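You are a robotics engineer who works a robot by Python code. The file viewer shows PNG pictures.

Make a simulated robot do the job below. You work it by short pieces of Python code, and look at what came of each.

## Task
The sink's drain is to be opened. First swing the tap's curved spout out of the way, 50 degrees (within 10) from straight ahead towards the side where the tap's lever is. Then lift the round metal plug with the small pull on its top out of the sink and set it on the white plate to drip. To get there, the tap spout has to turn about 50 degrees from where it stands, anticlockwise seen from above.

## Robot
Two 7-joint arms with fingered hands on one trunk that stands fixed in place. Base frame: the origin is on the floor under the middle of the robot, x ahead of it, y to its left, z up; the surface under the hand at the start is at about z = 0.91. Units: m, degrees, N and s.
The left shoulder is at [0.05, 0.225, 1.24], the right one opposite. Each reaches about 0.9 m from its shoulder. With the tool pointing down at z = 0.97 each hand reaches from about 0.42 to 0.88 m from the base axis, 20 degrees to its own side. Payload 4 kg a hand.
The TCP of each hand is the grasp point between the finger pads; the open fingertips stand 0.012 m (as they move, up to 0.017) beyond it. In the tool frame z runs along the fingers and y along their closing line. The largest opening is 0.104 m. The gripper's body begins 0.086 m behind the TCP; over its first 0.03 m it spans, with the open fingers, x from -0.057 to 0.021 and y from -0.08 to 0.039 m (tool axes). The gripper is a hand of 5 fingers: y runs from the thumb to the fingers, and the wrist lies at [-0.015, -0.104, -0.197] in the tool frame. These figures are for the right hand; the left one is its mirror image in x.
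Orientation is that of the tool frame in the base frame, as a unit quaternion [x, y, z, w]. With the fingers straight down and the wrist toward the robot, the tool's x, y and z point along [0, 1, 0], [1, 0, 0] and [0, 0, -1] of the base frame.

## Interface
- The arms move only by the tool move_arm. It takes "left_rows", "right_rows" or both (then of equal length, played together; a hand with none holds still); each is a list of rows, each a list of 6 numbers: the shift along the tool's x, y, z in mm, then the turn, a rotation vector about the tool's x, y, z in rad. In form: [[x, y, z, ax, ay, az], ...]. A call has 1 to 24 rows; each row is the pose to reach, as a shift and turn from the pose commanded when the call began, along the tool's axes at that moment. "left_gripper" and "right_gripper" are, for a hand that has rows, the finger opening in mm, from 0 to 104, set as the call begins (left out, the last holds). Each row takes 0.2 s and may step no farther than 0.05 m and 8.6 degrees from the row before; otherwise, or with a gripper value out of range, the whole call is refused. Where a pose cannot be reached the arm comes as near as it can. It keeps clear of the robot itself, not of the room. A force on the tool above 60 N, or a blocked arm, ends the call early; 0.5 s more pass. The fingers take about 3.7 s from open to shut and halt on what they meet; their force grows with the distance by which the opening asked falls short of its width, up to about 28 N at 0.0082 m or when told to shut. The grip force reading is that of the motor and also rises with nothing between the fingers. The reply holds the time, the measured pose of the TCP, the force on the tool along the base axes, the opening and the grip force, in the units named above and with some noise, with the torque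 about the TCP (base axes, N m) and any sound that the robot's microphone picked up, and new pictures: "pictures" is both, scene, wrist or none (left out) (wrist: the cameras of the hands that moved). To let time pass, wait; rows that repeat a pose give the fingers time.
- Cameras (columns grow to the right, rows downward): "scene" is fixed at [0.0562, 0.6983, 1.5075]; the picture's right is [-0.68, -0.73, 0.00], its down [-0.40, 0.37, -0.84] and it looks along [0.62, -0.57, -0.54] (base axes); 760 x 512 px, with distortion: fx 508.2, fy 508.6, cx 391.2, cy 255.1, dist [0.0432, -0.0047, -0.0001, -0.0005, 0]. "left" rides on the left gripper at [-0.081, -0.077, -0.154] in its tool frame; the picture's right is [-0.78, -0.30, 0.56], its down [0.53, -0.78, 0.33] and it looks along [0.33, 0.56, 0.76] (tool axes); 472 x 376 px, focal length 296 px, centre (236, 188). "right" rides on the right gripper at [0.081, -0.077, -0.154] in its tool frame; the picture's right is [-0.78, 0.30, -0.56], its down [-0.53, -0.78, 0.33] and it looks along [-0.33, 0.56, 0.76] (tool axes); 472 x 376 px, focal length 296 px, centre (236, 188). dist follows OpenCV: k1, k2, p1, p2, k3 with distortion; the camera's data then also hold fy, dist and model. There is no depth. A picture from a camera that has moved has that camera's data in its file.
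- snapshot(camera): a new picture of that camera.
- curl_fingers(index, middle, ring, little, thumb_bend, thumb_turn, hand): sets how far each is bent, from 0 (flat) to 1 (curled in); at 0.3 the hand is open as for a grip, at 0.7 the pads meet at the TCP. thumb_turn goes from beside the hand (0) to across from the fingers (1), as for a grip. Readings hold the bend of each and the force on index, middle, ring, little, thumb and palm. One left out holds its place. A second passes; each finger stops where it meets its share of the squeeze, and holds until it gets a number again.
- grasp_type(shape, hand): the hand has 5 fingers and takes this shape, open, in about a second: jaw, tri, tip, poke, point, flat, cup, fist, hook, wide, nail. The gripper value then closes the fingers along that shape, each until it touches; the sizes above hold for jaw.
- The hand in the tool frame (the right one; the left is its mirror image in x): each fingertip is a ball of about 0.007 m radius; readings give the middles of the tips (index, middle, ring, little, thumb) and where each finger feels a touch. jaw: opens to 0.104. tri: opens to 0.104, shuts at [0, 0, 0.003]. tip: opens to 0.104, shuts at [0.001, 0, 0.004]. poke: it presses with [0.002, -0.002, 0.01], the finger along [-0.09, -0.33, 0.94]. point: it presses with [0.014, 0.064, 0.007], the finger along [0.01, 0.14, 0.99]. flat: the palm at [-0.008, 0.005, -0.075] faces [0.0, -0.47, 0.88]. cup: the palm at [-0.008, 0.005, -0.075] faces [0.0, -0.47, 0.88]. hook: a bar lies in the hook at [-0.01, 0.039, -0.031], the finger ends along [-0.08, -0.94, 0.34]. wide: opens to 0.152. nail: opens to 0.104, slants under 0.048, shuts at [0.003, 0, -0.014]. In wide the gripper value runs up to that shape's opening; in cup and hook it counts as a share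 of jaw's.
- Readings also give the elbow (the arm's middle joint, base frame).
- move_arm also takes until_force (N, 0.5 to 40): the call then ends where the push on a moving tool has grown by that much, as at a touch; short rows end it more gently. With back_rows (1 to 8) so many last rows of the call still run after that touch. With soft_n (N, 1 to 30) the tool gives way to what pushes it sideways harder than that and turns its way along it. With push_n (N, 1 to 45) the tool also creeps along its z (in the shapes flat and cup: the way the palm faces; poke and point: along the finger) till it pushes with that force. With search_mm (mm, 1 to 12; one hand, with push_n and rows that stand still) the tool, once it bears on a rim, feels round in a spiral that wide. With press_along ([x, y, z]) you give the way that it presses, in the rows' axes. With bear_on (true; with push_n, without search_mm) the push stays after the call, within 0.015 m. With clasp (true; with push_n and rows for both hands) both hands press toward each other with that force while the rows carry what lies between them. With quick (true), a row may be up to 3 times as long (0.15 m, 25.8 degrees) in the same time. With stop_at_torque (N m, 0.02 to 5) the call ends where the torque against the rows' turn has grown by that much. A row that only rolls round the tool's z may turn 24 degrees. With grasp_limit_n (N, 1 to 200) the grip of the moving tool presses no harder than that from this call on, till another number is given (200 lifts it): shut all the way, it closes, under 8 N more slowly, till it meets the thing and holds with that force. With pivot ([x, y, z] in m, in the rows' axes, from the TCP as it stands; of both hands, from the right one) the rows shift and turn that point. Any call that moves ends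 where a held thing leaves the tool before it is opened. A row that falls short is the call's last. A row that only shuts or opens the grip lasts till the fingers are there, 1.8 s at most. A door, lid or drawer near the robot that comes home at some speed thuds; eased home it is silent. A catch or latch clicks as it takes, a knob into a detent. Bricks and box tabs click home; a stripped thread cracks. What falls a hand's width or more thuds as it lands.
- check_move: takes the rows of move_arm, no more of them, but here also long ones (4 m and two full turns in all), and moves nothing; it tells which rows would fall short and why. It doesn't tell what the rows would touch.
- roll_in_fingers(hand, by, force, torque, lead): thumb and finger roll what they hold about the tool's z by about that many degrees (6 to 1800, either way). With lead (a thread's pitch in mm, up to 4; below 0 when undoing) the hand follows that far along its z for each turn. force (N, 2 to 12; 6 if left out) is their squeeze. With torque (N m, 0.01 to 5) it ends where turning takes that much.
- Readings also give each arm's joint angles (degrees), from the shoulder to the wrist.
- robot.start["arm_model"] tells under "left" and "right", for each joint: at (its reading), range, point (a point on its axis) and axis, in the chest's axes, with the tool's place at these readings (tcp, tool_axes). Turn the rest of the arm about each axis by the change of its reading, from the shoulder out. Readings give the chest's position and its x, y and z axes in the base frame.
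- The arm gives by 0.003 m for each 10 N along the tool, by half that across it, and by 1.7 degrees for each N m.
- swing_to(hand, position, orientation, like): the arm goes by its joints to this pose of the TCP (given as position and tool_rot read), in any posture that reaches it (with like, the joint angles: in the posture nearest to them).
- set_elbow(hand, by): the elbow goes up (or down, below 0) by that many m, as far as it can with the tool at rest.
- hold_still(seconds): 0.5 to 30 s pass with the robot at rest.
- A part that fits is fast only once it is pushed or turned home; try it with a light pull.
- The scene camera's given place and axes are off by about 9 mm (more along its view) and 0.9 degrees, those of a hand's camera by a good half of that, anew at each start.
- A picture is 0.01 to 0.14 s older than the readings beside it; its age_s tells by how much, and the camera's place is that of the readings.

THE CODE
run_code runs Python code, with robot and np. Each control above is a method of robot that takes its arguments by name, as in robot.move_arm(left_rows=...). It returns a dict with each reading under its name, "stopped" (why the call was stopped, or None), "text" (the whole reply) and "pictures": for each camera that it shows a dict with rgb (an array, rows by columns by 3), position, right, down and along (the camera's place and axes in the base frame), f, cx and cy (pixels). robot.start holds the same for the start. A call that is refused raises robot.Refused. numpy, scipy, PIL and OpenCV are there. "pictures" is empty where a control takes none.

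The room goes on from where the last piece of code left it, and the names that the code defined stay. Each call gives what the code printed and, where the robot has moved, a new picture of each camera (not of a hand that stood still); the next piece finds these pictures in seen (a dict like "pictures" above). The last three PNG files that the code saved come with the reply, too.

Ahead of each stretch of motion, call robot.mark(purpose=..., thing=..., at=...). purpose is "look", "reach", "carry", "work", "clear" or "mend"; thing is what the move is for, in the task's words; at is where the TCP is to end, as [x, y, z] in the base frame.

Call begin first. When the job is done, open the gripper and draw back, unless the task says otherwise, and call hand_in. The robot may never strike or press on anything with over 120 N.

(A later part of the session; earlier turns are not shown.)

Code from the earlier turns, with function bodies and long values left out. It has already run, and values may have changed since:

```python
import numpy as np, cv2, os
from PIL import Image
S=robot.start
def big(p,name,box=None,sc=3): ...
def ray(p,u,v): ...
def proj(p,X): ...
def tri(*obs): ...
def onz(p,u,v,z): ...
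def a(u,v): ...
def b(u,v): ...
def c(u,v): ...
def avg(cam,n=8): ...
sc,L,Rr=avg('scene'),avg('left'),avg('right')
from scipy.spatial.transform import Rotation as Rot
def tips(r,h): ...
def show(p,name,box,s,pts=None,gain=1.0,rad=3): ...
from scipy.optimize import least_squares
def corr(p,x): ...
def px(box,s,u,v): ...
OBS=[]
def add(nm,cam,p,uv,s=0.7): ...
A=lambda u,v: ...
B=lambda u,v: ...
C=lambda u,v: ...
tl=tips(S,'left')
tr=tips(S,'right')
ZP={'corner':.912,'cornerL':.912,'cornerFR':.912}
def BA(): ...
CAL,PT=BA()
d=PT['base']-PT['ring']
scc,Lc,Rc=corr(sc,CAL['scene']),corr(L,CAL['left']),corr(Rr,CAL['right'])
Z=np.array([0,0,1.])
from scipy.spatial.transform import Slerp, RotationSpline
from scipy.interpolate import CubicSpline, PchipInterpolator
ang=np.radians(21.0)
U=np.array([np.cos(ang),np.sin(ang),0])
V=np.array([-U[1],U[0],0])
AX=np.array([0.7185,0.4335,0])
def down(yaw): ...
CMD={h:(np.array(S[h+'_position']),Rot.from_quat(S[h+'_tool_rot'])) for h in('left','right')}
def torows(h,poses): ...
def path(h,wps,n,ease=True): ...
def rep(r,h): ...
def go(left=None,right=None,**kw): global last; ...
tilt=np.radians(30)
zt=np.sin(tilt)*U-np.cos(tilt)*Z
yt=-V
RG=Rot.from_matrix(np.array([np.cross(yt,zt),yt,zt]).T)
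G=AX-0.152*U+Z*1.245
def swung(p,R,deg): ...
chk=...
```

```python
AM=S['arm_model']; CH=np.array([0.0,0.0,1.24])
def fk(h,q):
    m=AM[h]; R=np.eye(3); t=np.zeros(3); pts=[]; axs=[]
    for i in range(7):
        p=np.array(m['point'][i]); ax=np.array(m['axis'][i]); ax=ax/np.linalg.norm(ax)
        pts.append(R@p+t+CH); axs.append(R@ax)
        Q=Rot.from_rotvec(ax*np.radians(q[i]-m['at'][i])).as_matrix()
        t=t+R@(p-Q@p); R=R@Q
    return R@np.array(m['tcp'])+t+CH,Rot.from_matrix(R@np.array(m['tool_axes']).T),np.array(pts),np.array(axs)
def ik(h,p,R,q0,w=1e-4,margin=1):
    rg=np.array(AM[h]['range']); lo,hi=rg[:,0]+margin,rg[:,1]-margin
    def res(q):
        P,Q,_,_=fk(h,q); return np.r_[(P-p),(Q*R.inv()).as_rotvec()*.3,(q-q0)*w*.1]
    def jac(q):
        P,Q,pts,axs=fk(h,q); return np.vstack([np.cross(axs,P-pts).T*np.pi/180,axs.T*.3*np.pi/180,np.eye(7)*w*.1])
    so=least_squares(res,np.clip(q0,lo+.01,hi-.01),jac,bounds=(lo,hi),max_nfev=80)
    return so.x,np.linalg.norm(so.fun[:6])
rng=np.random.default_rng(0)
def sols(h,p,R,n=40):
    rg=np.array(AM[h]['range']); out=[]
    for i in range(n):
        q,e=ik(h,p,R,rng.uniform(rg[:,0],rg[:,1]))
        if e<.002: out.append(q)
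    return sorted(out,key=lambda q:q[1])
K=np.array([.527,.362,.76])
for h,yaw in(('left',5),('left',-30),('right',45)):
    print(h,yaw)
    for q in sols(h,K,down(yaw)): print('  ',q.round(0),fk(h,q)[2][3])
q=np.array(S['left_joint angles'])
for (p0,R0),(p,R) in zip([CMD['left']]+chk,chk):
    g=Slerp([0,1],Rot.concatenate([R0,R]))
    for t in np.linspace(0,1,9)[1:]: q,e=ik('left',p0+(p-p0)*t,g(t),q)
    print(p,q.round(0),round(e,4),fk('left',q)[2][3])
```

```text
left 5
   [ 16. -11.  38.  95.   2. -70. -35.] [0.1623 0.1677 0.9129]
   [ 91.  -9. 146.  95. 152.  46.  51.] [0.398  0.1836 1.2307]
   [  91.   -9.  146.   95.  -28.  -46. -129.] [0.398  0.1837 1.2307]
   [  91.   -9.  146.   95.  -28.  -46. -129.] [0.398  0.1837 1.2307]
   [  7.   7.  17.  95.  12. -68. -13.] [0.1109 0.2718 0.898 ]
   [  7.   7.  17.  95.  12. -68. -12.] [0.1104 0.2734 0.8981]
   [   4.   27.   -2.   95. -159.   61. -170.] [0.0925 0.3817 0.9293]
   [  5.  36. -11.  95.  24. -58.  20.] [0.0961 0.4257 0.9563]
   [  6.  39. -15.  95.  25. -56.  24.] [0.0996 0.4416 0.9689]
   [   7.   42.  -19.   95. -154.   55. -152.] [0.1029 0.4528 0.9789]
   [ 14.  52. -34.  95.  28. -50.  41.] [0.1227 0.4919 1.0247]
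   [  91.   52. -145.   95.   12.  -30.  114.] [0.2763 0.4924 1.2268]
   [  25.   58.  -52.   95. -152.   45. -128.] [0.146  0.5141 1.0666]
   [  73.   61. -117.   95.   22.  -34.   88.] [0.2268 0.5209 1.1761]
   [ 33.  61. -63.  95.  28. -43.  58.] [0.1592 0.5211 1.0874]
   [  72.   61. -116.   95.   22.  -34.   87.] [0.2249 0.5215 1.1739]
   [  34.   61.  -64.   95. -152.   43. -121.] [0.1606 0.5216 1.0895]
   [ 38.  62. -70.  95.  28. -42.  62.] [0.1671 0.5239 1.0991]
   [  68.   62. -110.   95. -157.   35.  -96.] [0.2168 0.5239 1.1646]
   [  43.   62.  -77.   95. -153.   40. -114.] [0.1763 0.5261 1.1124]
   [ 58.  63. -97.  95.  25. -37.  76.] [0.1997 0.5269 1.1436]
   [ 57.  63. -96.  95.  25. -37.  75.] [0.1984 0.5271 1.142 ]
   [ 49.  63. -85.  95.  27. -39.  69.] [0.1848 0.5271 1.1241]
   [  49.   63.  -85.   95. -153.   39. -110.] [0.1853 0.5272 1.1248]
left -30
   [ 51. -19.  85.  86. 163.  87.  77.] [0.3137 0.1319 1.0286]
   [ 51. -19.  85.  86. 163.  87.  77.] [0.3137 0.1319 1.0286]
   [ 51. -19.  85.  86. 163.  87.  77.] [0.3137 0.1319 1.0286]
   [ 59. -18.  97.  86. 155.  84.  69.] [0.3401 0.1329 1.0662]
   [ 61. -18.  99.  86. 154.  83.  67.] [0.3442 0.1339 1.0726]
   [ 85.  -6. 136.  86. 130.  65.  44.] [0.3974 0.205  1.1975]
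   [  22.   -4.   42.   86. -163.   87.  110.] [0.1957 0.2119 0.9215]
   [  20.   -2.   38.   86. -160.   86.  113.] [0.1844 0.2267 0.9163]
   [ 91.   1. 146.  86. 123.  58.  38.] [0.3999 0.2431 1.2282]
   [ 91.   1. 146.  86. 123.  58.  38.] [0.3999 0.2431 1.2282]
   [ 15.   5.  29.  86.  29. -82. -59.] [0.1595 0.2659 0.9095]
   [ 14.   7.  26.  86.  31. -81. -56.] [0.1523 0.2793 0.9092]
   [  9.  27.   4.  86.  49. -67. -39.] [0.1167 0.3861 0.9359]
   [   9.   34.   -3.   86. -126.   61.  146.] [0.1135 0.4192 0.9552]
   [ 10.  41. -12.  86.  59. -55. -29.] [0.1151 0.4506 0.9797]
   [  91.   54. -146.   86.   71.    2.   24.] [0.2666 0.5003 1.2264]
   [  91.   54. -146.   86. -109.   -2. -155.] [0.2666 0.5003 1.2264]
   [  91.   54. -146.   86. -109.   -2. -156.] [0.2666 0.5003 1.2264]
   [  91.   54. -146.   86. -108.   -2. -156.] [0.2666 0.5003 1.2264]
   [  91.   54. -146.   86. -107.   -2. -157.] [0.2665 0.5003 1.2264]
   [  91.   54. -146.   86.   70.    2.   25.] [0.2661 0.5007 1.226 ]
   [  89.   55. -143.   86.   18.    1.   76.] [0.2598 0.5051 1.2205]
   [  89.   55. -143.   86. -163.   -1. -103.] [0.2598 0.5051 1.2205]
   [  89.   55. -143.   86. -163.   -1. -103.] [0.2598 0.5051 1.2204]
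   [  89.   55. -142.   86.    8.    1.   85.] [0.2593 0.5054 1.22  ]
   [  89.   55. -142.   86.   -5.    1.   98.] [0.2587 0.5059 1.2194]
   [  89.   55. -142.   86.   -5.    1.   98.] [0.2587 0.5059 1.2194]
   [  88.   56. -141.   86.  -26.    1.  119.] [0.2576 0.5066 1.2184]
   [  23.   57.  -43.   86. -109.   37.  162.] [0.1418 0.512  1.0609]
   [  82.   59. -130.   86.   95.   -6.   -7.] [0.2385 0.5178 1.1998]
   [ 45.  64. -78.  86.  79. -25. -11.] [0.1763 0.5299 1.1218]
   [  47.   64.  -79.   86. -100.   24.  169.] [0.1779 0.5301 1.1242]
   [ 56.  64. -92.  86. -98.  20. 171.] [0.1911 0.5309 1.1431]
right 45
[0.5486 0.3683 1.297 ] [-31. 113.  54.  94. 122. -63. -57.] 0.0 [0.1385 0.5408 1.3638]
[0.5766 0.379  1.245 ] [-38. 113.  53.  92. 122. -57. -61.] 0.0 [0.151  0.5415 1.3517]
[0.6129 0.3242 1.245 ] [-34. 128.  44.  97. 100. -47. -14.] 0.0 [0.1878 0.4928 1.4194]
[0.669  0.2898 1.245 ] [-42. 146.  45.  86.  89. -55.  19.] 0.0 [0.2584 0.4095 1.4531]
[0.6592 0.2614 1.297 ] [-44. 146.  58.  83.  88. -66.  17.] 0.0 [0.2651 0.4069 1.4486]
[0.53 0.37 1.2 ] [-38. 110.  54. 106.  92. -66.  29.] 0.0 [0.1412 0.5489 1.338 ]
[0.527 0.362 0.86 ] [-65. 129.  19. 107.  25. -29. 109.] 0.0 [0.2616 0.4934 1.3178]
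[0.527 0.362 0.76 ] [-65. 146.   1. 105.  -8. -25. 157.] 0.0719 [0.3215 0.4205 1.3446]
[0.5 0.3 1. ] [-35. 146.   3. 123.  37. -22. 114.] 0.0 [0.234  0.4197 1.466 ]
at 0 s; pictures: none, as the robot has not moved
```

```python
q0=np.array(S['left_joint angles'])
PRE=G-.075*zt
ss=[q for q in sols('left',PRE,RG,80) if q[1]<90 and q[4]>0 and q[5]<0]
for q in ss:
    tr_=np.array([fk('left',q0+(q-q0)*t)[0] for t in np.linspace(0,1,11)])
    ln=np.linspace(tr_[0],tr_[-1],11)
    print(q.round(0),fk('left',q)[2][3],'dev',np.linalg.norm(tr_-ln,axis=1).max().round(3),'mid',tr_[5])
```

```text
[  73.   43.   -6.   94.   74. -114.  -49.] [0.3032 0.4603 1.1819] dev 0.206 mid [0.418  0.5564 1.2689]
[  73.   43.   -6.   94.   74. -114.  -49.] [0.3032 0.4603 1.1819] dev 0.206 mid [0.418  0.5564 1.2689]
[  73.   43.   -6.   94.   74. -114.  -49.] [0.3032 0.4603 1.1819] dev 0.206 mid [0.418  0.5564 1.2689]
[  73.   43.   -6.   94.   74. -114.  -49.] [0.3032 0.4603 1.1819] dev 0.206 mid [0.418  0.5564 1.2689]
[  74.   49.  -14.   94.   80. -108.  -48.] [0.2812 0.4846 1.1948] dev 0.198 mid [0.4215 0.5502 1.2734]
[ 90.  64. -45.  94.  97. -89. -47.] [0.2138 0.5346 1.2546] dev 0.185 mid [0.428  0.5408 1.2786]
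[ 99.  67. -58.  94. 102. -84. -48.] [0.1966 0.5415 1.2747] dev 0.186 mid [0.4285 0.5404 1.2754]
[ 138.   69. -109.   94.  116.  -70.  -53.] [0.1501 0.5451 1.3418] dev 0.194 mid [0.4377 0.529  1.2474]
[ 136.   69. -106.   94.  115.  -70.  -53.] [0.1521 0.5455 1.3385] dev 0.194 mid [0.4367 0.5305 1.2491]
[117.  70. -81.  94. 108. -77. -50.] [0.1734 0.5465 1.3055] dev 0.19 mid [0.4301 0.539  1.2652]
[117.  70. -82.  94. 108. -77. -50.] [0.173  0.5465 1.3061] dev 0.19 mid [0.4302 0.539  1.265 ]
[120.  70. -85.  94. 109. -76. -50.] [0.1701 0.5467 1.3103] dev 0.191 mid [0.4307 0.5384 1.2631]
[122.  70. -87.  94. 110. -75. -50.] [0.1679 0.5468 1.3136] dev 0.191 mid [0.4311 0.5379 1.2616]
at 0 s; pictures: none, as the robot has not moved
```

```python
base=chk[:5]
for W,yaw in [((.48,.40,1.15),-20),((.45,.42,1.1),-20),((.42,.45,1.1),-20),((.45,.45,1.05),0),((.45,.5,1.05),20),((.40,.40,1.05),0),((.48,.42,1.0),0),((.48,.45,1.0),-30)]:
    c_=base+[(np.array(W),down(yaw)),(np.array([.51,.38,.93]),down(yaw)),(K,down(yaw))]
    print(W,yaw,robot.check_move(left_rows=torows('left',c_))['text'].splitlines()[0])
def follow(h,q,start,wps,n=9):
    for (p0,R0),(p,R) in zip([start]+wps,wps):
        g=Slerp([0,1],Rot.concatenate([R0,R]))
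        for t in np.linspace(0,1,n)[1:]: q,e=ik(h,p0+(p-p0)*t,g(t),q)
    return q,e
qr,_=follow('left',q0,CMD['left'],base)
for yaw in (-15,10):
  T=np.array([.52,.37,.98])
  st=[q for q in sols('left',T,down(yaw),60) if 40<q[1]<90 and q[4]>0 and q[5]<0]
  for W in [(.58,.28,1.3),(.53,.33,1.25),(.5,.38,1.15),(.48,.40,1.08)]:
    qa,e=follow('left',qr,base[-1],[(np.array(W),down(yaw))])
    best=[]
    for q in st:
        tr_=np.array([fk('left',qa+(q-qa)*t)[0] for t in np.linspace(0,1,11)])
        best.append((np.linalg.norm(tr_-np.linspace(tr_[0],tr_[-1],11),axis=1).max().round(3),list(q.round(0)),list(tr_[5].round(3))))
    bb=min(best); print(yaw,W,qa.round(0),bb[0],np.array(bb[1]),np.array(bb[2]))
```

```text
(0.48, 0.4, 1.15) -20 left hand would fall short: row 8 (row 8: joint 1 at its end (1 is at the shoulder); short by 0.083 m and 0.0 degrees; another posture of the arm reaches the last pose)
(0.45, 0.42, 1.1) -20 left hand would fall short: row 8 (row 8: joint 1 at its end (1 is at the shoulder); short by 0.083 m and 0.0 degrees; another posture of the arm reaches the last pose)
(0.42, 0.45, 1.1) -20 left hand would fall short: row 8 (row 8: joint 1 at its end (1 is at the shoulder); short by 0.092 m and 0.0 degrees; another posture of the arm reaches the last pose)
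(0.45, 0.45, 1.05) 0 left hand would fall short: row 8 (row 8: joint 1 at its end (1 is at the shoulder); short by 0.07 m and 0.0 degrees; another posture of the arm reaches the last pose)
(0.45, 0.5, 1.05) 20 left hand would fall short: row 8 (row 8: joint 1, 2 at its end (1 is at the shoulder); short by 0.072 m and 0.0 degrees; another posture of the arm reaches the last pose)
(0.4, 0.4, 1.05) 0 left hand would fall short: row 8 (row 8: joint 1 at its end (1 is at the shoulder); short by 0.07 m and 0.0 degrees; another posture of the arm reaches the last pose)
(0.48, 0.42, 1.0) 0 left hand would fall short: row 8 (row 8: joint 1, 2 at its end (1 is at the shoulder); short by 0.064 m and 0.0 degrees; another posture of the arm reaches the last pose)
(0.48, 0.45, 1.0) -30 left hand would fall short: row 8 (row 8: joint 1 at its end (1 is at the shoulder); short by 0.091 m and 0.0 degrees; another posture of the arm reaches the last pose)
-15 (0.58, 0.28, 1.3) [-42. 129.  64.  89. 106. -69.  20.] 0.21 [ 25.  67. -22. 110.  64. -65.  14.] [0.499 0.528 1.16 ]
-15 (0.53, 0.33, 1.25) [-38. 115.  59. 102. 102. -68.  20.] 0.141 [ 37.  74. -40. 110.  67. -57.  18.] [0.493 0.487 1.123]
-15 (0.5, 0.38, 1.15) [-40. 101.  53. 111.  92. -63.  16.] 0.073 [ 72.  79. -80. 110.  71. -48.  22.] [0.489 0.444 1.057]
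-15 (0.48, 0.4, 1.08) [-43.  93.  48. 115.  85. -58.  14.] 0.034 [ 80.  79. -90. 110.  71. -47.  23.] [0.488 0.411 1.017]
10 (0.58, 0.28, 1.3) [-37. 134.  58.  93.  97. -74.  51.] 0.235 [ 29.  66. -28. 116.  46. -76.  46.] [0.486 0.55  1.159]
10 (0.53, 0.33, 1.25) [-33. 120.  54. 106.  90. -74.  52.] 0.165 [ 29.  66. -28. 116.  46. -76.  46.] [0.479 0.508 1.119]
10 (0.5, 0.38, 1.15) [-36. 105.  49. 117.  78. -70.  51.] 0.085 [ 119.   72. -135.  116.   54.  -51.   69.] [0.486 0.427 1.027]
10 (0.48, 0.4, 1.08) [-41.  96.  45. 121.  68. -66.  51.] 0.045 [ 107.   74. -121.  116.   53.  -55.   66.] [0.482 0.405 1.002]
at 0 s; pictures: scene
```

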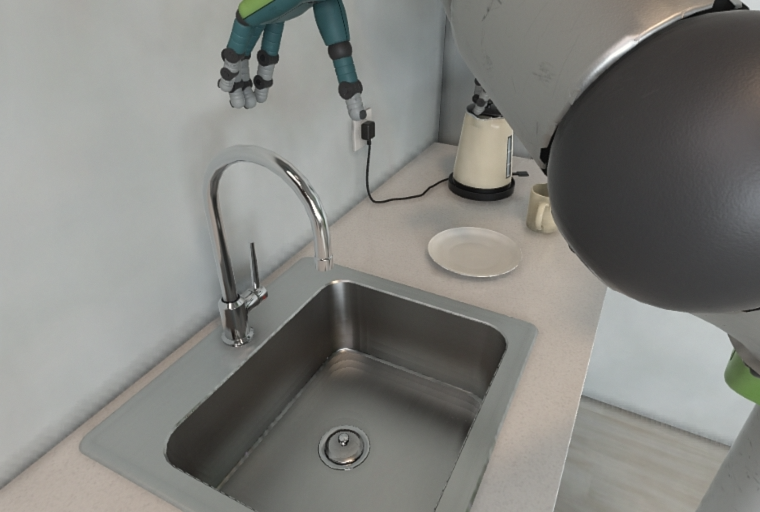

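```python
for nm,uv,z in [('kettle',(481,186),.912),('mug',(543,228),.912),('wallcorner',(440,143),.912),('wall',(530,158),.912),('floorwall1',(583,397),0),('floorwall2',(728,446),0)]: print(nm,onz(scc,*uv,z))
RP=(np.array([.50,-.22,1.28]),down(15))
qq,e=follow('right',np.array(S['right_joint angles']),CMD['right'],[RP]); print(qq.round(0),e,fk('right',qq)[2][3])
PRE=G-.06*zt
pl=path('left',[(PRE,RG)],15); pr=path('right',[RP],15)
print(robot.check_move(left_rows=torows('left',pl),right_rows=torows('right',pr))['text'])
```

```text
kettle [ 0.8242 -0.3651  0.912 ]
mug [ 0.577  -0.2892  0.912 ]
wallcorner [ 1.1266 -0.5279  0.912 ]
wall [ 0.8514 -0.639   0.912 ]
floorwall1 [ 0.5386 -0.7753  0.    ]
floorwall2 [ 0.0962 -0.9477  0.    ]
[ 96.  52. -54. 109.  82. -99.  39.] 1.2125058665967573e-07 [ 0.276  -0.4907  1.2756]
left max step 0.0081 8.1
right max step 0.0188 0.6
every row is in reach
left fingertips at the last pose, as now bent (base frame): [[0.566, 0.312, 1.291], [0.58, 0.317, 1.299], [0.593, 0.321, 1.311], [0.595, 0.325, 1.335], [0.528, 0.423, 1.295]]
right fingertips at the last pose, as now bent (base frame): [[0.554, -0.199, 1.278], [0.559, -0.216, 1.277], [0.564, -0.232, 1.281], [0.565, -0.247, 1.3], [0.442, -0.235, 1.278]]
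at 0 s; pictures: scene
```

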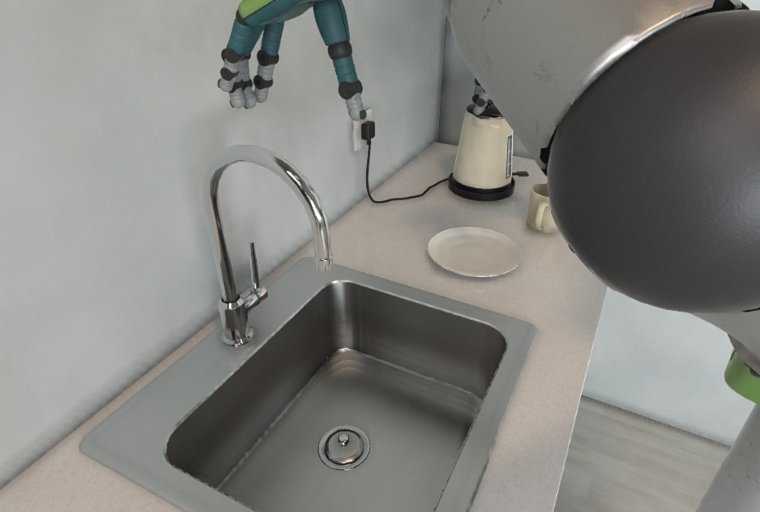

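```python
robot.mark(purpose="reach",thing="the tap's curved spout",at=G.tolist())
r1=go(left=pl,right=pr,left_gripper=64)
L1,R1,sc1=avg('left',4),avg('right',4),avg('scene',4)
def arch(deg=0):
    pts=[AX-U*(.0935+.0935*np.sin(t))+Z*(1.17+.0935*np.cos(t)) for t in np.linspace(-np.pi/2,np.pi/2,13)]+[AX-U*.187+Z*z for z in(1.13,1.112)]+[AX+Z*z for z in(.915,.99,1.08)]
    return np.array([swung(p,RG,deg)[0] for p in pts])
show(corr(L1,CAL['left']),'a.png',(0,0,472,376),3,np.vstack([arch(),PT['knob'],PT['lever']]))
show(corr(sc1,CAL['scene']),'b.png',(180,40,480,360),4,np.vstack([arch(),tips(r1,'left')]))
```

```text
left t 3.5 stopped None
   position [0.5497, 0.3672, 1.2968]
   tool_rot [0.95, 0.176, 0.255, -0.046]
   ft_force [-0.3, 0.6, -0.4]
   torque [0.03, -0.03, 0.01]
   grip_width 0.0656
   gripper_force 0.1
   finger forces [0.0, 0.0, 0.0, 0.0, 0.0, 0.0]
   joint angles [-29.9, 113.4, 52.5, 93.8, 122.5, -62.3, -56.9]
   elbow [0.1376, 0.5383, 1.3686]
   err [ 0.0011 -0.0011 -0.0002]
right t 3.5 stopped None
   position [0.4982, -0.2217, 1.2807]
   tool_rot [0.609, 0.793, 0.002, -0.001]
   ft_force [0.7, 0.2, -0.3]
   torque [-0.01, 0.01, 0.01]
   grip_width 0.1038
   gripper_force 0.0
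   finger forces [0.0, 0.0, 0.0, 0.1, 0.0, 0.0]
   joint angles [95.3, 52.1, -52.9, 109.7, 82.0, -99.8, 38.7]
   elbow [0.2769, -0.4915, 1.2735]
   err [-0.0018 -0.0017  0.0007]
at 4 s; pictures: scene, right, left, a.png, b.png
```

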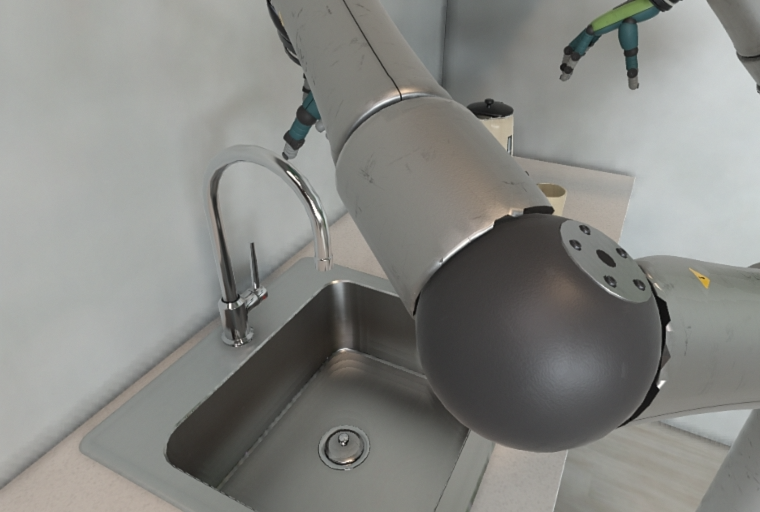

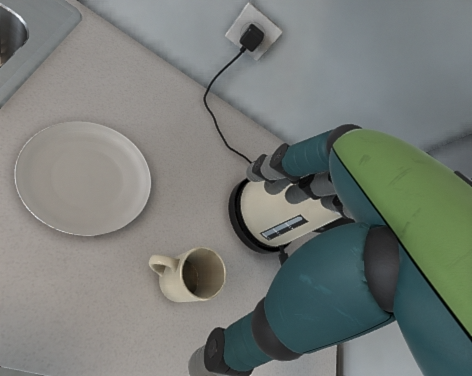

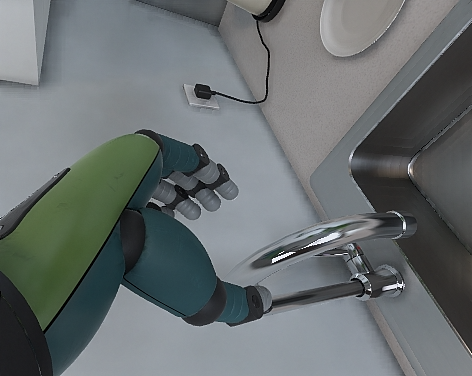

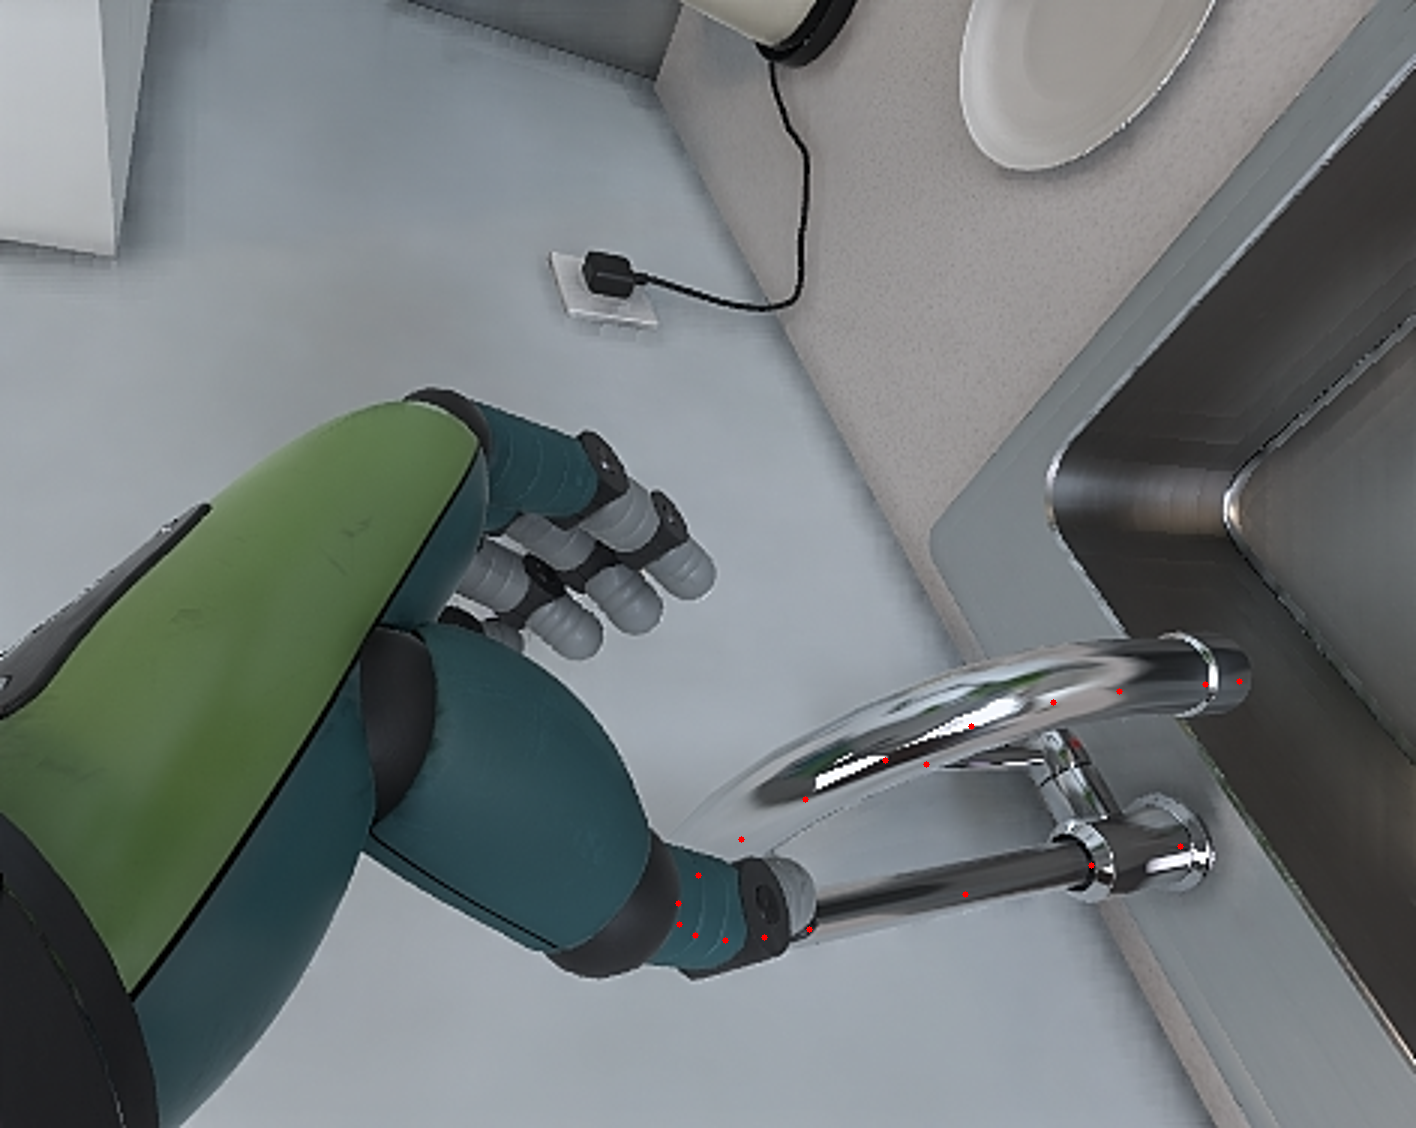

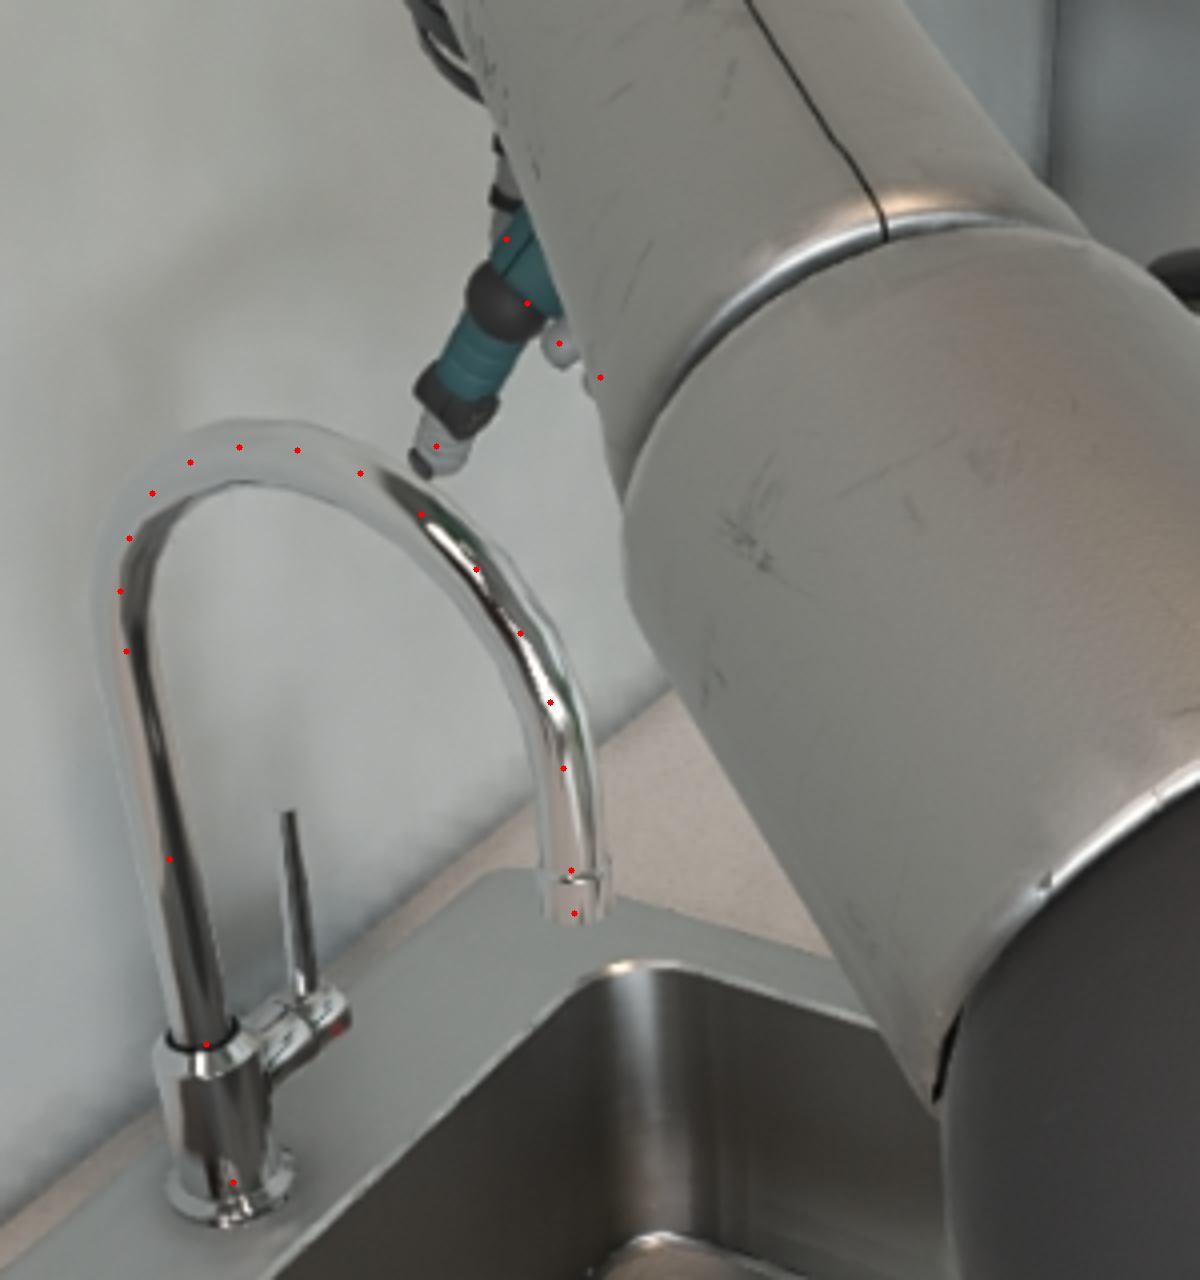

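```python
D=lambda u,v:px((0,0),3,u,v)
add('red','left',L1,D(1076,746),.6); add('base','left',L1,D(1168,841),1); add('corner','left',L1,D(930,540),1.5); add('ring','left',L1,D(1186,674),1);add('incorner','left',L1,D(1051,495),2.5)
add('collar','left',L1,D(1080,858),1); add('collar','scene',sc,A(202,712),1)
add('wallc','left',L1,D(655,82),1.2); add('wallc','scene',sc,px((200,0),4,946,568),1.2)
add('corner','right',R1,(80.5,14),1.5)
CAL,PT=BA(); print(CAL)
for k,v in PT.items(): print(k,v)
d=PT['cornerL']-PT['corner']; print(np.degrees(np.arctan2(d[1],d[0]))-90)
d=PT['corner']-PT['cornerFR']; print(np.degrees(np.arctan2(d[1],d[0])))
d=(PT['base']+PT['collar'])/2-PT['ring']; print(np.degrees(np.arctan2(d[1],d[0])),np.hypot(*d[:2]))
o,dd=ray(corr(L1,CAL['left']),*D(116,257)); X=o+dd*((PT['wallc']-o)@U)/(dd@U); print('cupboard corner',X,(X-AX)@V)
```

```text
cost 31.339245519080094 top 0.9121872672564212
{'scene': array([ 0.0013, -0.0007,  0.0008,  0.0015,  0.0069, -0.0102]), 'left': array([-0.0001,  0.0022, -0.0066,  0.0016, -0.0007,  0.0033]), 'right': array([-0.0044,  0.    ,  0.0091,  0.0021,  0.0078,  0.0072])}
base [0.7204 0.4303 0.9151]
collar [0.7207 0.4297 0.9931]
corner [0.8536 0.1987 0.9121]
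cornerFR [0.3873 0.0271 0.9126]
cornerL [0.6671 0.6915 0.9119]
drain [0.5288 0.3574 0.7367]
incorner [0.7352 0.2129 0.9192]
knob [0.5296 0.3589 0.7637]
lever [0.7441 0.3687 1.0664]
red [0.725  0.3708 0.9645]
ring [0.5448 0.3627 1.1305]
wallc [ 1.1799 -0.5631  0.8963]
20.732785466365826
20.209406564642208
20.952565730900794 0.18823139750511805
cupboard corner [ 0.9693 -0.0146  1.4505] -0.5082044195194799
at 4 s; pictures: none, as the robot has not moved
```

```python
AX=np.array([0.7205,0.430,0])
G=AX-0.152*U+Z*1.244
robot.mark(purpose="reach",thing="the tap's curved spout",at=G.tolist())
r=go(left=path('left',[(G,RG)],5),left_gripper=46)
if not r['stopped'] and np.linalg.norm(r['left_ft_force'])<4:
    r=go(left=[CMD['left']],left_gripper=0,grasp_limit_n=14)
    print(r['text'])
```

```text
left max step 0.0157 0.0
left t 5.0 stopped None
   position [0.5788, 0.3729, 1.244]
   tool_rot [0.95, 0.176, 0.255, -0.046]
   ft_force [0.4, 0.5, -0.6]
   torque [-0.03, -0.03, 0.0]
   grip_width 0.0457
   gripper_force 0.2
   finger forces [0.1, 0.0, 0.0, 0.1, 0.0, 0.1]
   joint angles [-36.4, 113.8, 50.5, 92.7, 122.5, -55.3, -61.0]
   elbow [0.1503, 0.5389, 1.3552]
   err [ 0.0002 -0.0026  0.    ]
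left t 7.1 stopped None
   position [0.5796, 0.3725, 1.2442]
   tool_rot [0.95, 0.175, 0.255, -0.047]
   ft_force [0.3, -1.5, 1.2]
   torque [0.05, 0.03, -0.1]
   grip_width 0.0147
   gripper_force 13.7
   finger forces [7.1, 4.3, 3.0, 0.1, 13.8, 0.1]
   joint angles [-36.4, 113.8, 50.5, 92.7, 122.5, -55.4, -61.2]
   elbow [0.1512, 0.54, 1.3562]
   err [ 0.001  -0.003   0.0002]
left_touch: [[-0.0047, 0.0074, 0.0046], [0.0105, 0.0078, 0.0041], [0.0284, 0.0081, 0.002], -, [-0.0003, -0.0152, 0.0037]]
time_s: 7.1
left_position: [0.5796, 0.3725, 1.2442]
left_tool_rot: [0.95, 0.175, 0.255, -0.047]
left_ft_force: [0.3, -1.5, 1.2]
left_mean force: [0.02, -0.12, 0.03]
left_torque: [0.05, 0.03, -0.1]
left_grip_width: 0.0147
left_gripper_force: 13.7
left_shape: jaw
left_bend: [0.65, 0.65, 0.66, 0.7, 0.61, 1.0]
left_finger forces: [7.1, 4.3, 3.0, 0.1, 13.8, 0.1]
left_fingertips: [[-0.0051, 0.0129, 0.0041], [0.0107, 0.0129, 0.0041], [0.0281, 0.0129, 0.001], [0.0425, 0.0102, -0.012], [0.0003, -0.0196, 0.0023]]
left_touch: [[-0.0047, 0.0074, 0.0046], [0.0105, 0.0078, 0.0041], [0.0284, 0.0081, 0.002], -, [-0.0003, -0.0152, 0.0037]]
left_joint angles: [-36.4, 113.8, 50.5, 92.7, 122.5, -55.4, -61.2]
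left_elbow: [0.1512, 0.54, 1.3562]
right_position: [0.4986, -0.2217, 1.2806]
right_tool_rot: [0.609, 0.793, 0.002, -0.001]
right_ft_force: [0.5, 0.2, 0.2]
right_mean force: [0.01, 0.23, -0.02]
right_torque: [0.0, -0.02, -0.01]
right_grip_width: 0.1038
right_gripper_force: 0.1
right_shape: jaw
right_bend: [0.3, 0.3, 0.3, 0.3, 0.3, 0.97]
right_finger forces: [0.0, 0.0, 0.0, 0.0, 0.0, 0.1]
right_fingertips: [[0.0053, 0.0577, 0.0026], [-0.0103, 0.0586, 0.004], [-0.0277, 0.0583, 0.0001], [-0.0429, 0.0574, -0.0184], [-0.0006, -0.0591, 0.0016]]
right_joint angles: [95.3, 52.0, -53.0, 109.6, 82.0, -99.8, 38.7]
right_elbow: [0.2769, -0.4915, 1.2735]
left joints allow a turn about the tool's z of: [130.0, -200.0]
chest position: [0.0011, 0.0014, 1.2398]
chest axes: [[1.0, -0.0001, 0.0], [0.0001, 1.0, 0.0001], [0.0, -0.0001, 1.0]]
at 7 s; pictures: scene, left
```

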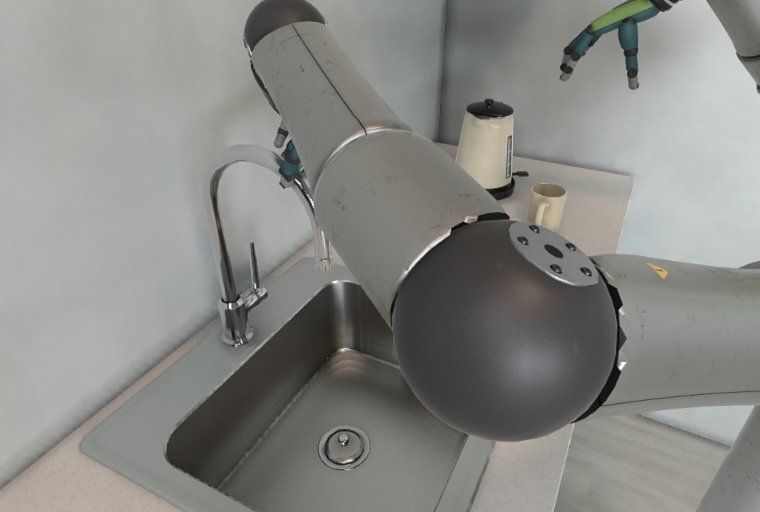

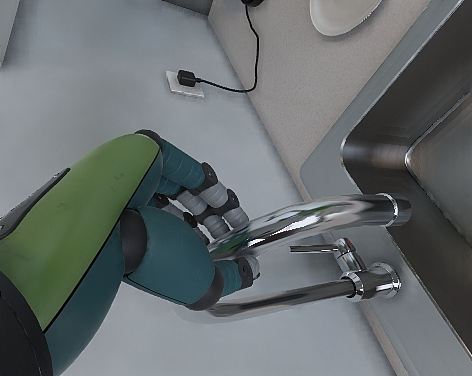

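```python
n=16; k=np.arange(n)+.5; w=np.minimum(1,np.minimum(k,n-k)/4); t=np.cumsum(w)/w.sum()
ps=[swung(G,RG,51*x) for x in t]
ck=robot.check_move(left_rows=torows('left',ps))['text']; print(ck)
if ck.startswith('every'):
    robot.mark(purpose="work",thing="the tap's curved spout",at=ps[-1][0].tolist())
    r2=go(left=ps); print(r2['left_fingertips'])
    L2,sc2=avg('left',3),avg('scene',3)
    show(corr(L2,CAL['left']),'a.png',(0,0,472,376),3,np.vstack([arch(50),PT['knob'],PT['lever']]))
    show(corr(sc2,CAL['scene']),'b.png',(180,40,480,360),4,np.vstack([arch(50)]))
```

```text
every row is in reach
left fingertips at the last pose, as now bent (base frame): [[0.685, 0.279, 1.238], [0.689, 0.292, 1.246], [0.693, 0.304, 1.257], [0.693, 0.312, 1.276], [0.655, 0.293, 1.241]]
left t 10.7 stopped None
   position [0.6729, 0.2839, 1.2438]
   tool_rot [0.784, 0.564, 0.208, -0.153]
   ft_force [-0.9, -2.6, 0.1]
   torque [0.02, 0.02, -0.09]
   grip_width 0.014
   gripper_force 14.2
   finger forces [6.9, 4.3, 3.6, 0.0, 14.3, 0.1]
   joint angles [-47.0, 144.0, 53.6, 84.5, 84.0, -60.9, 19.6]
   elbow [0.2708, 0.4172, 1.431]
   err [-0.0006 -0.0015 -0.0002]
left_touch: [[-0.0051, 0.0082, 0.0044], [0.0106, 0.0084, 0.0036], [0.0281, 0.0076, 0.002], -, [0.0002, -0.0152, 0.0046]]
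[[-0.0063, 0.0121, 0.0045], [0.0107, 0.0129, 0.0041], [0.028, 0.0125, 0.0003], [0.0426, 0.0088, -0.0118], [0.0003, -0.0196, 0.0023]]
at 11 s; pictures: scene, left, a.png, b.png
```

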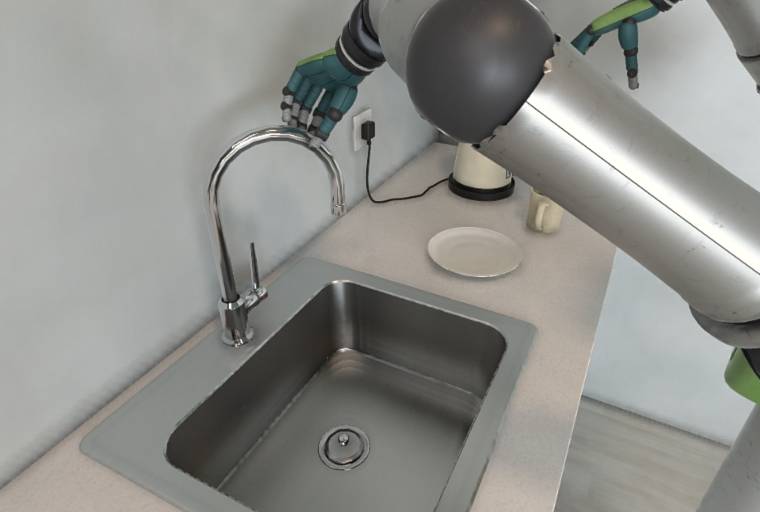

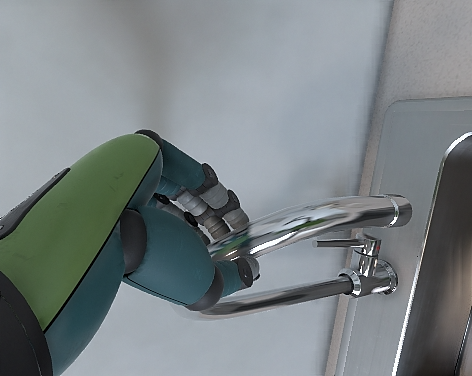

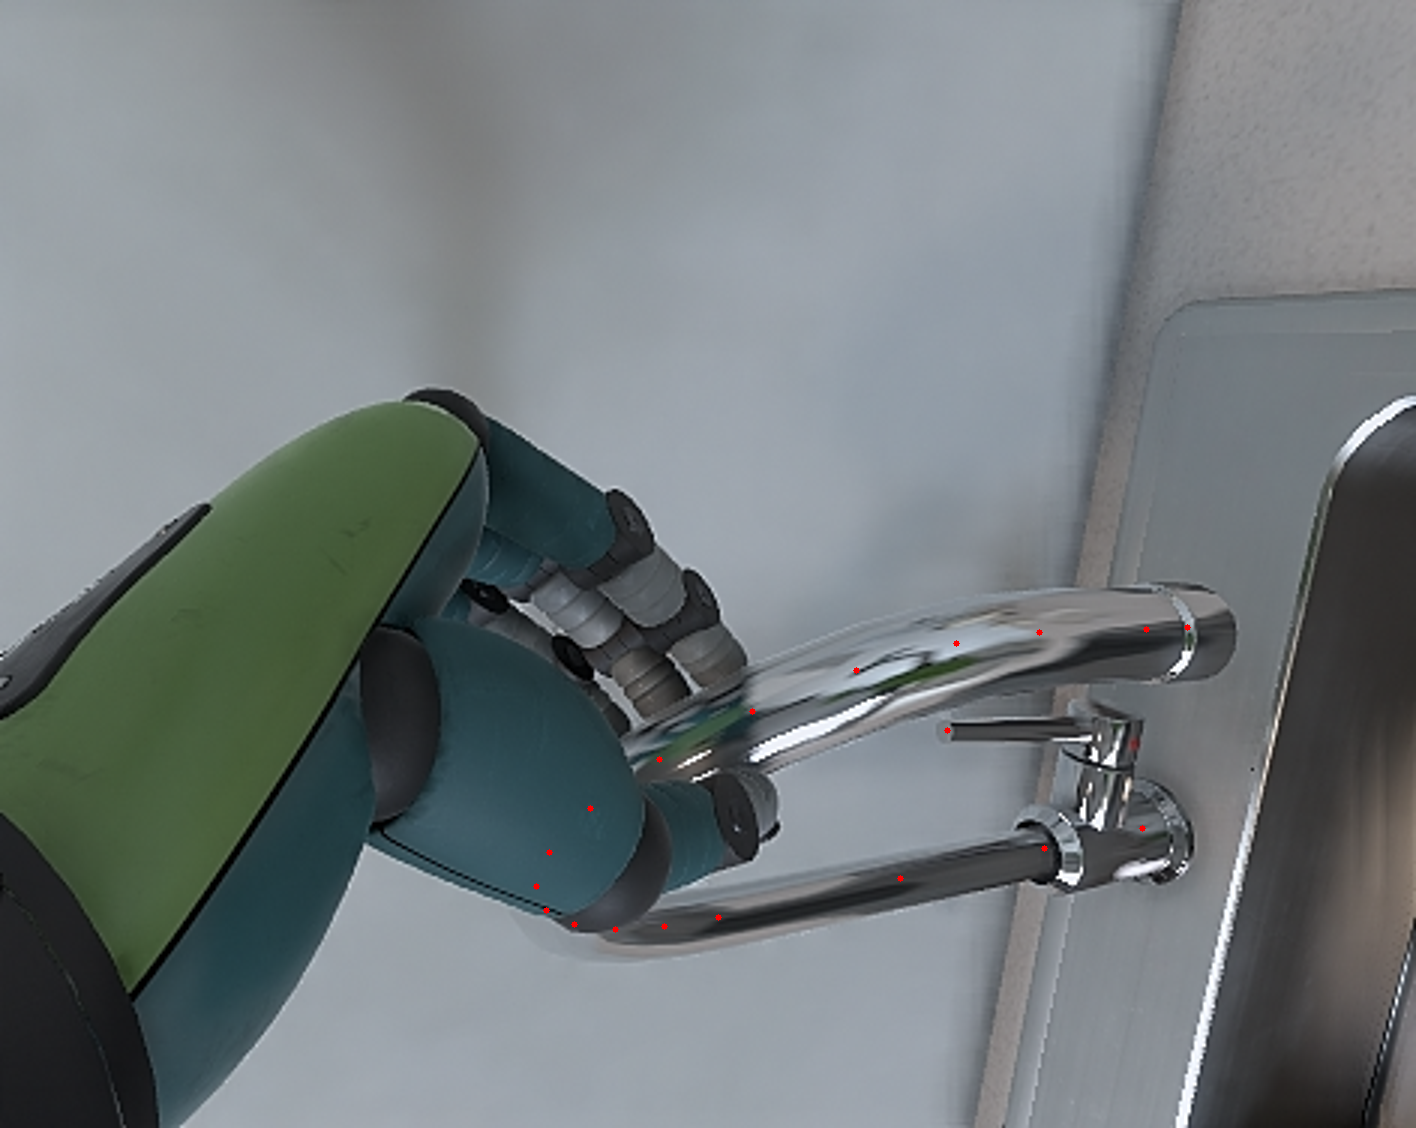

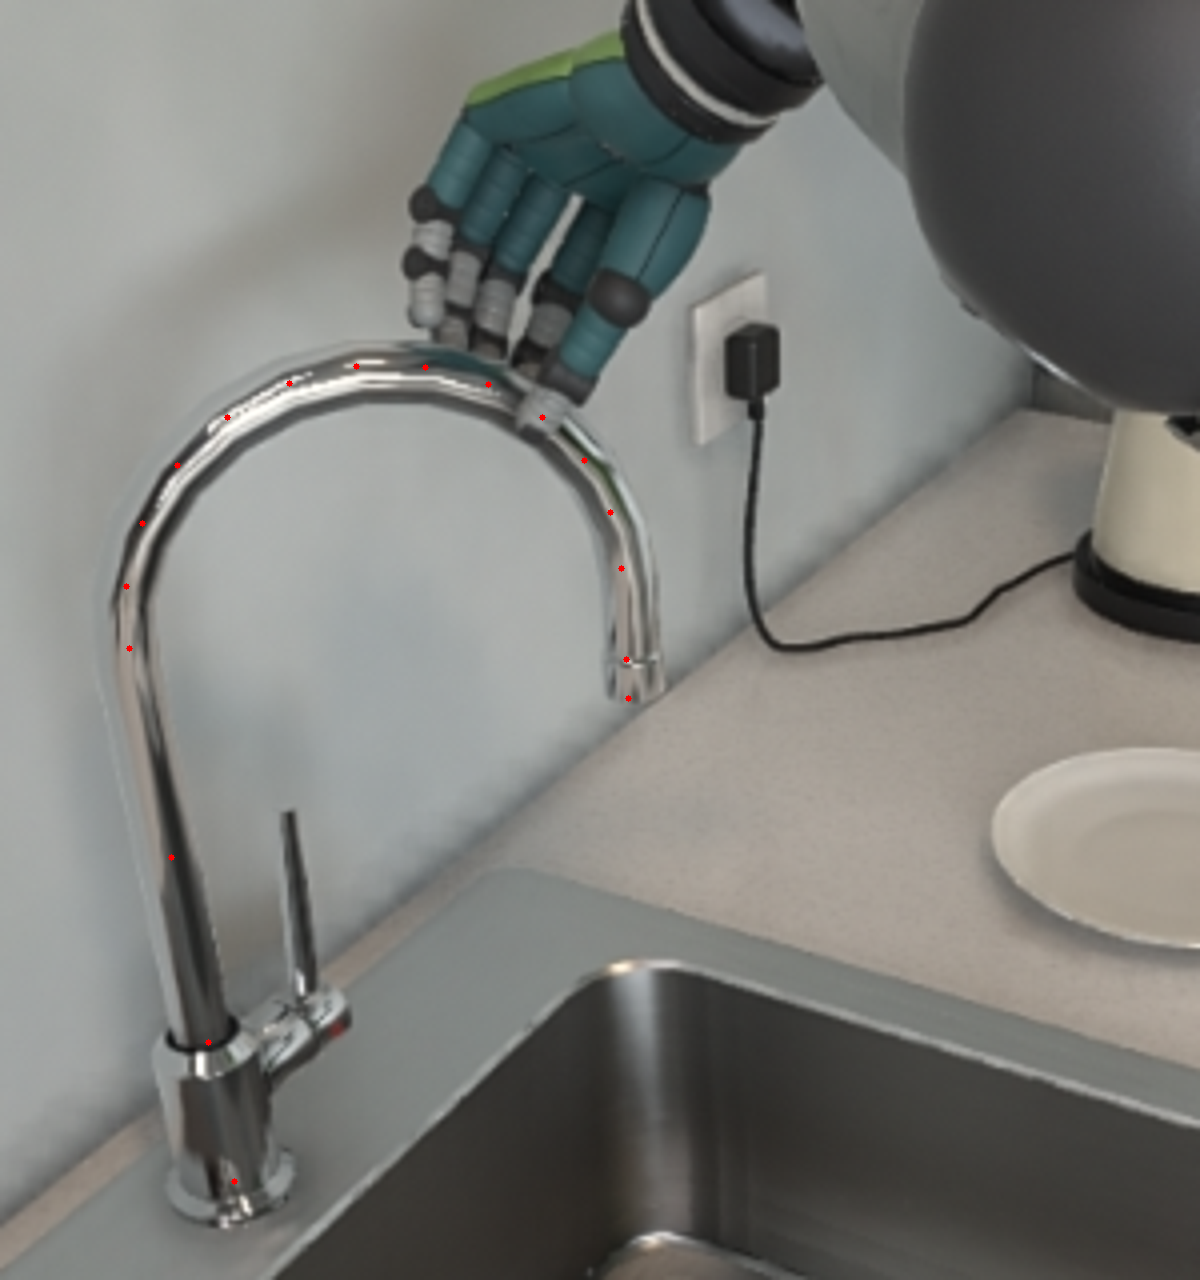

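```python
G2,RG2=CMD['left']; z2=RG2.apply([0,0,1]); y2=RG2.apply([0,1,0])
YAW=-12
g=Slerp([0,1],Rot.concatenate([RG2,down(YAW)]))
wps=[(G2-.04*z2,RG2),(G2-.055*z2-.07*y2,g(.25)),(np.array([.52,.335,1.22]),g(.7)),(np.array([.49,.385,1.09]),g(1))]
ps=[CMD['left']]*2+path('left',wps,14)
def archd(deg):
    pts=[AX-U*(.094+.094*np.sin(t))+Z*(1.168+.094*np.cos(t)) for t in np.linspace(-np.pi/2,np.pi/2,60)]+[AX-U*.188+Z*z for z in np.linspace(1.105,1.17,12)]
    return np.array([swung(p,RG,deg)[0] for p in pts])
AD=archd(50)
ft=np.array([[-.006,.038,.006],[.011,.038,.006],[.028,.038,.003],[.043,.038,-.013],[0,-.038,.005]])
for p,R in ps:
    X=p+R.apply(ft); print(p,round(np.min(np.linalg.norm(X[:,None]-AD[None],axis=2))-.018,3))
print(robot.check_move(left_rows=torows('left',ps))['text'])
```

```text
left max step 0.0382 3.9
[0.6735 0.2854 1.244 ] 0.018
[0.6735 0.2854 1.244 ] 0.018
[0.6734 0.2815 1.2502] 0.017
[0.6713 0.2712 1.2673] 0.023
[0.6628 0.2669 1.2817] 0.034
[0.6278 0.2733 1.2894] 0.028
[0.5931 0.2829 1.2912] 0.041
[0.5661 0.2968 1.2788] 0.056
[0.5418 0.3141 1.2548] 0.076
[0.5237 0.3308 1.2275] 0.098
[0.5123 0.3445 1.2017] 0.116
[0.5024 0.3572 1.173 ] 0.134
[0.4948 0.3692 1.1413] 0.147
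[0.491  0.3782 1.1135] 0.156
[0.4901 0.3833 1.096 ] 0.16
[0.49  0.385 1.09 ] 0.162
every row is in reach
left fingertips at the last pose, as now bent (base frame): [[0.5, 0.376, 1.086], [0.505, 0.392, 1.086], [0.508, 0.409, 1.09], [0.508, 0.425, 1.102], [0.47, 0.388, 1.087]]
at 11 s; pictures: scene
```

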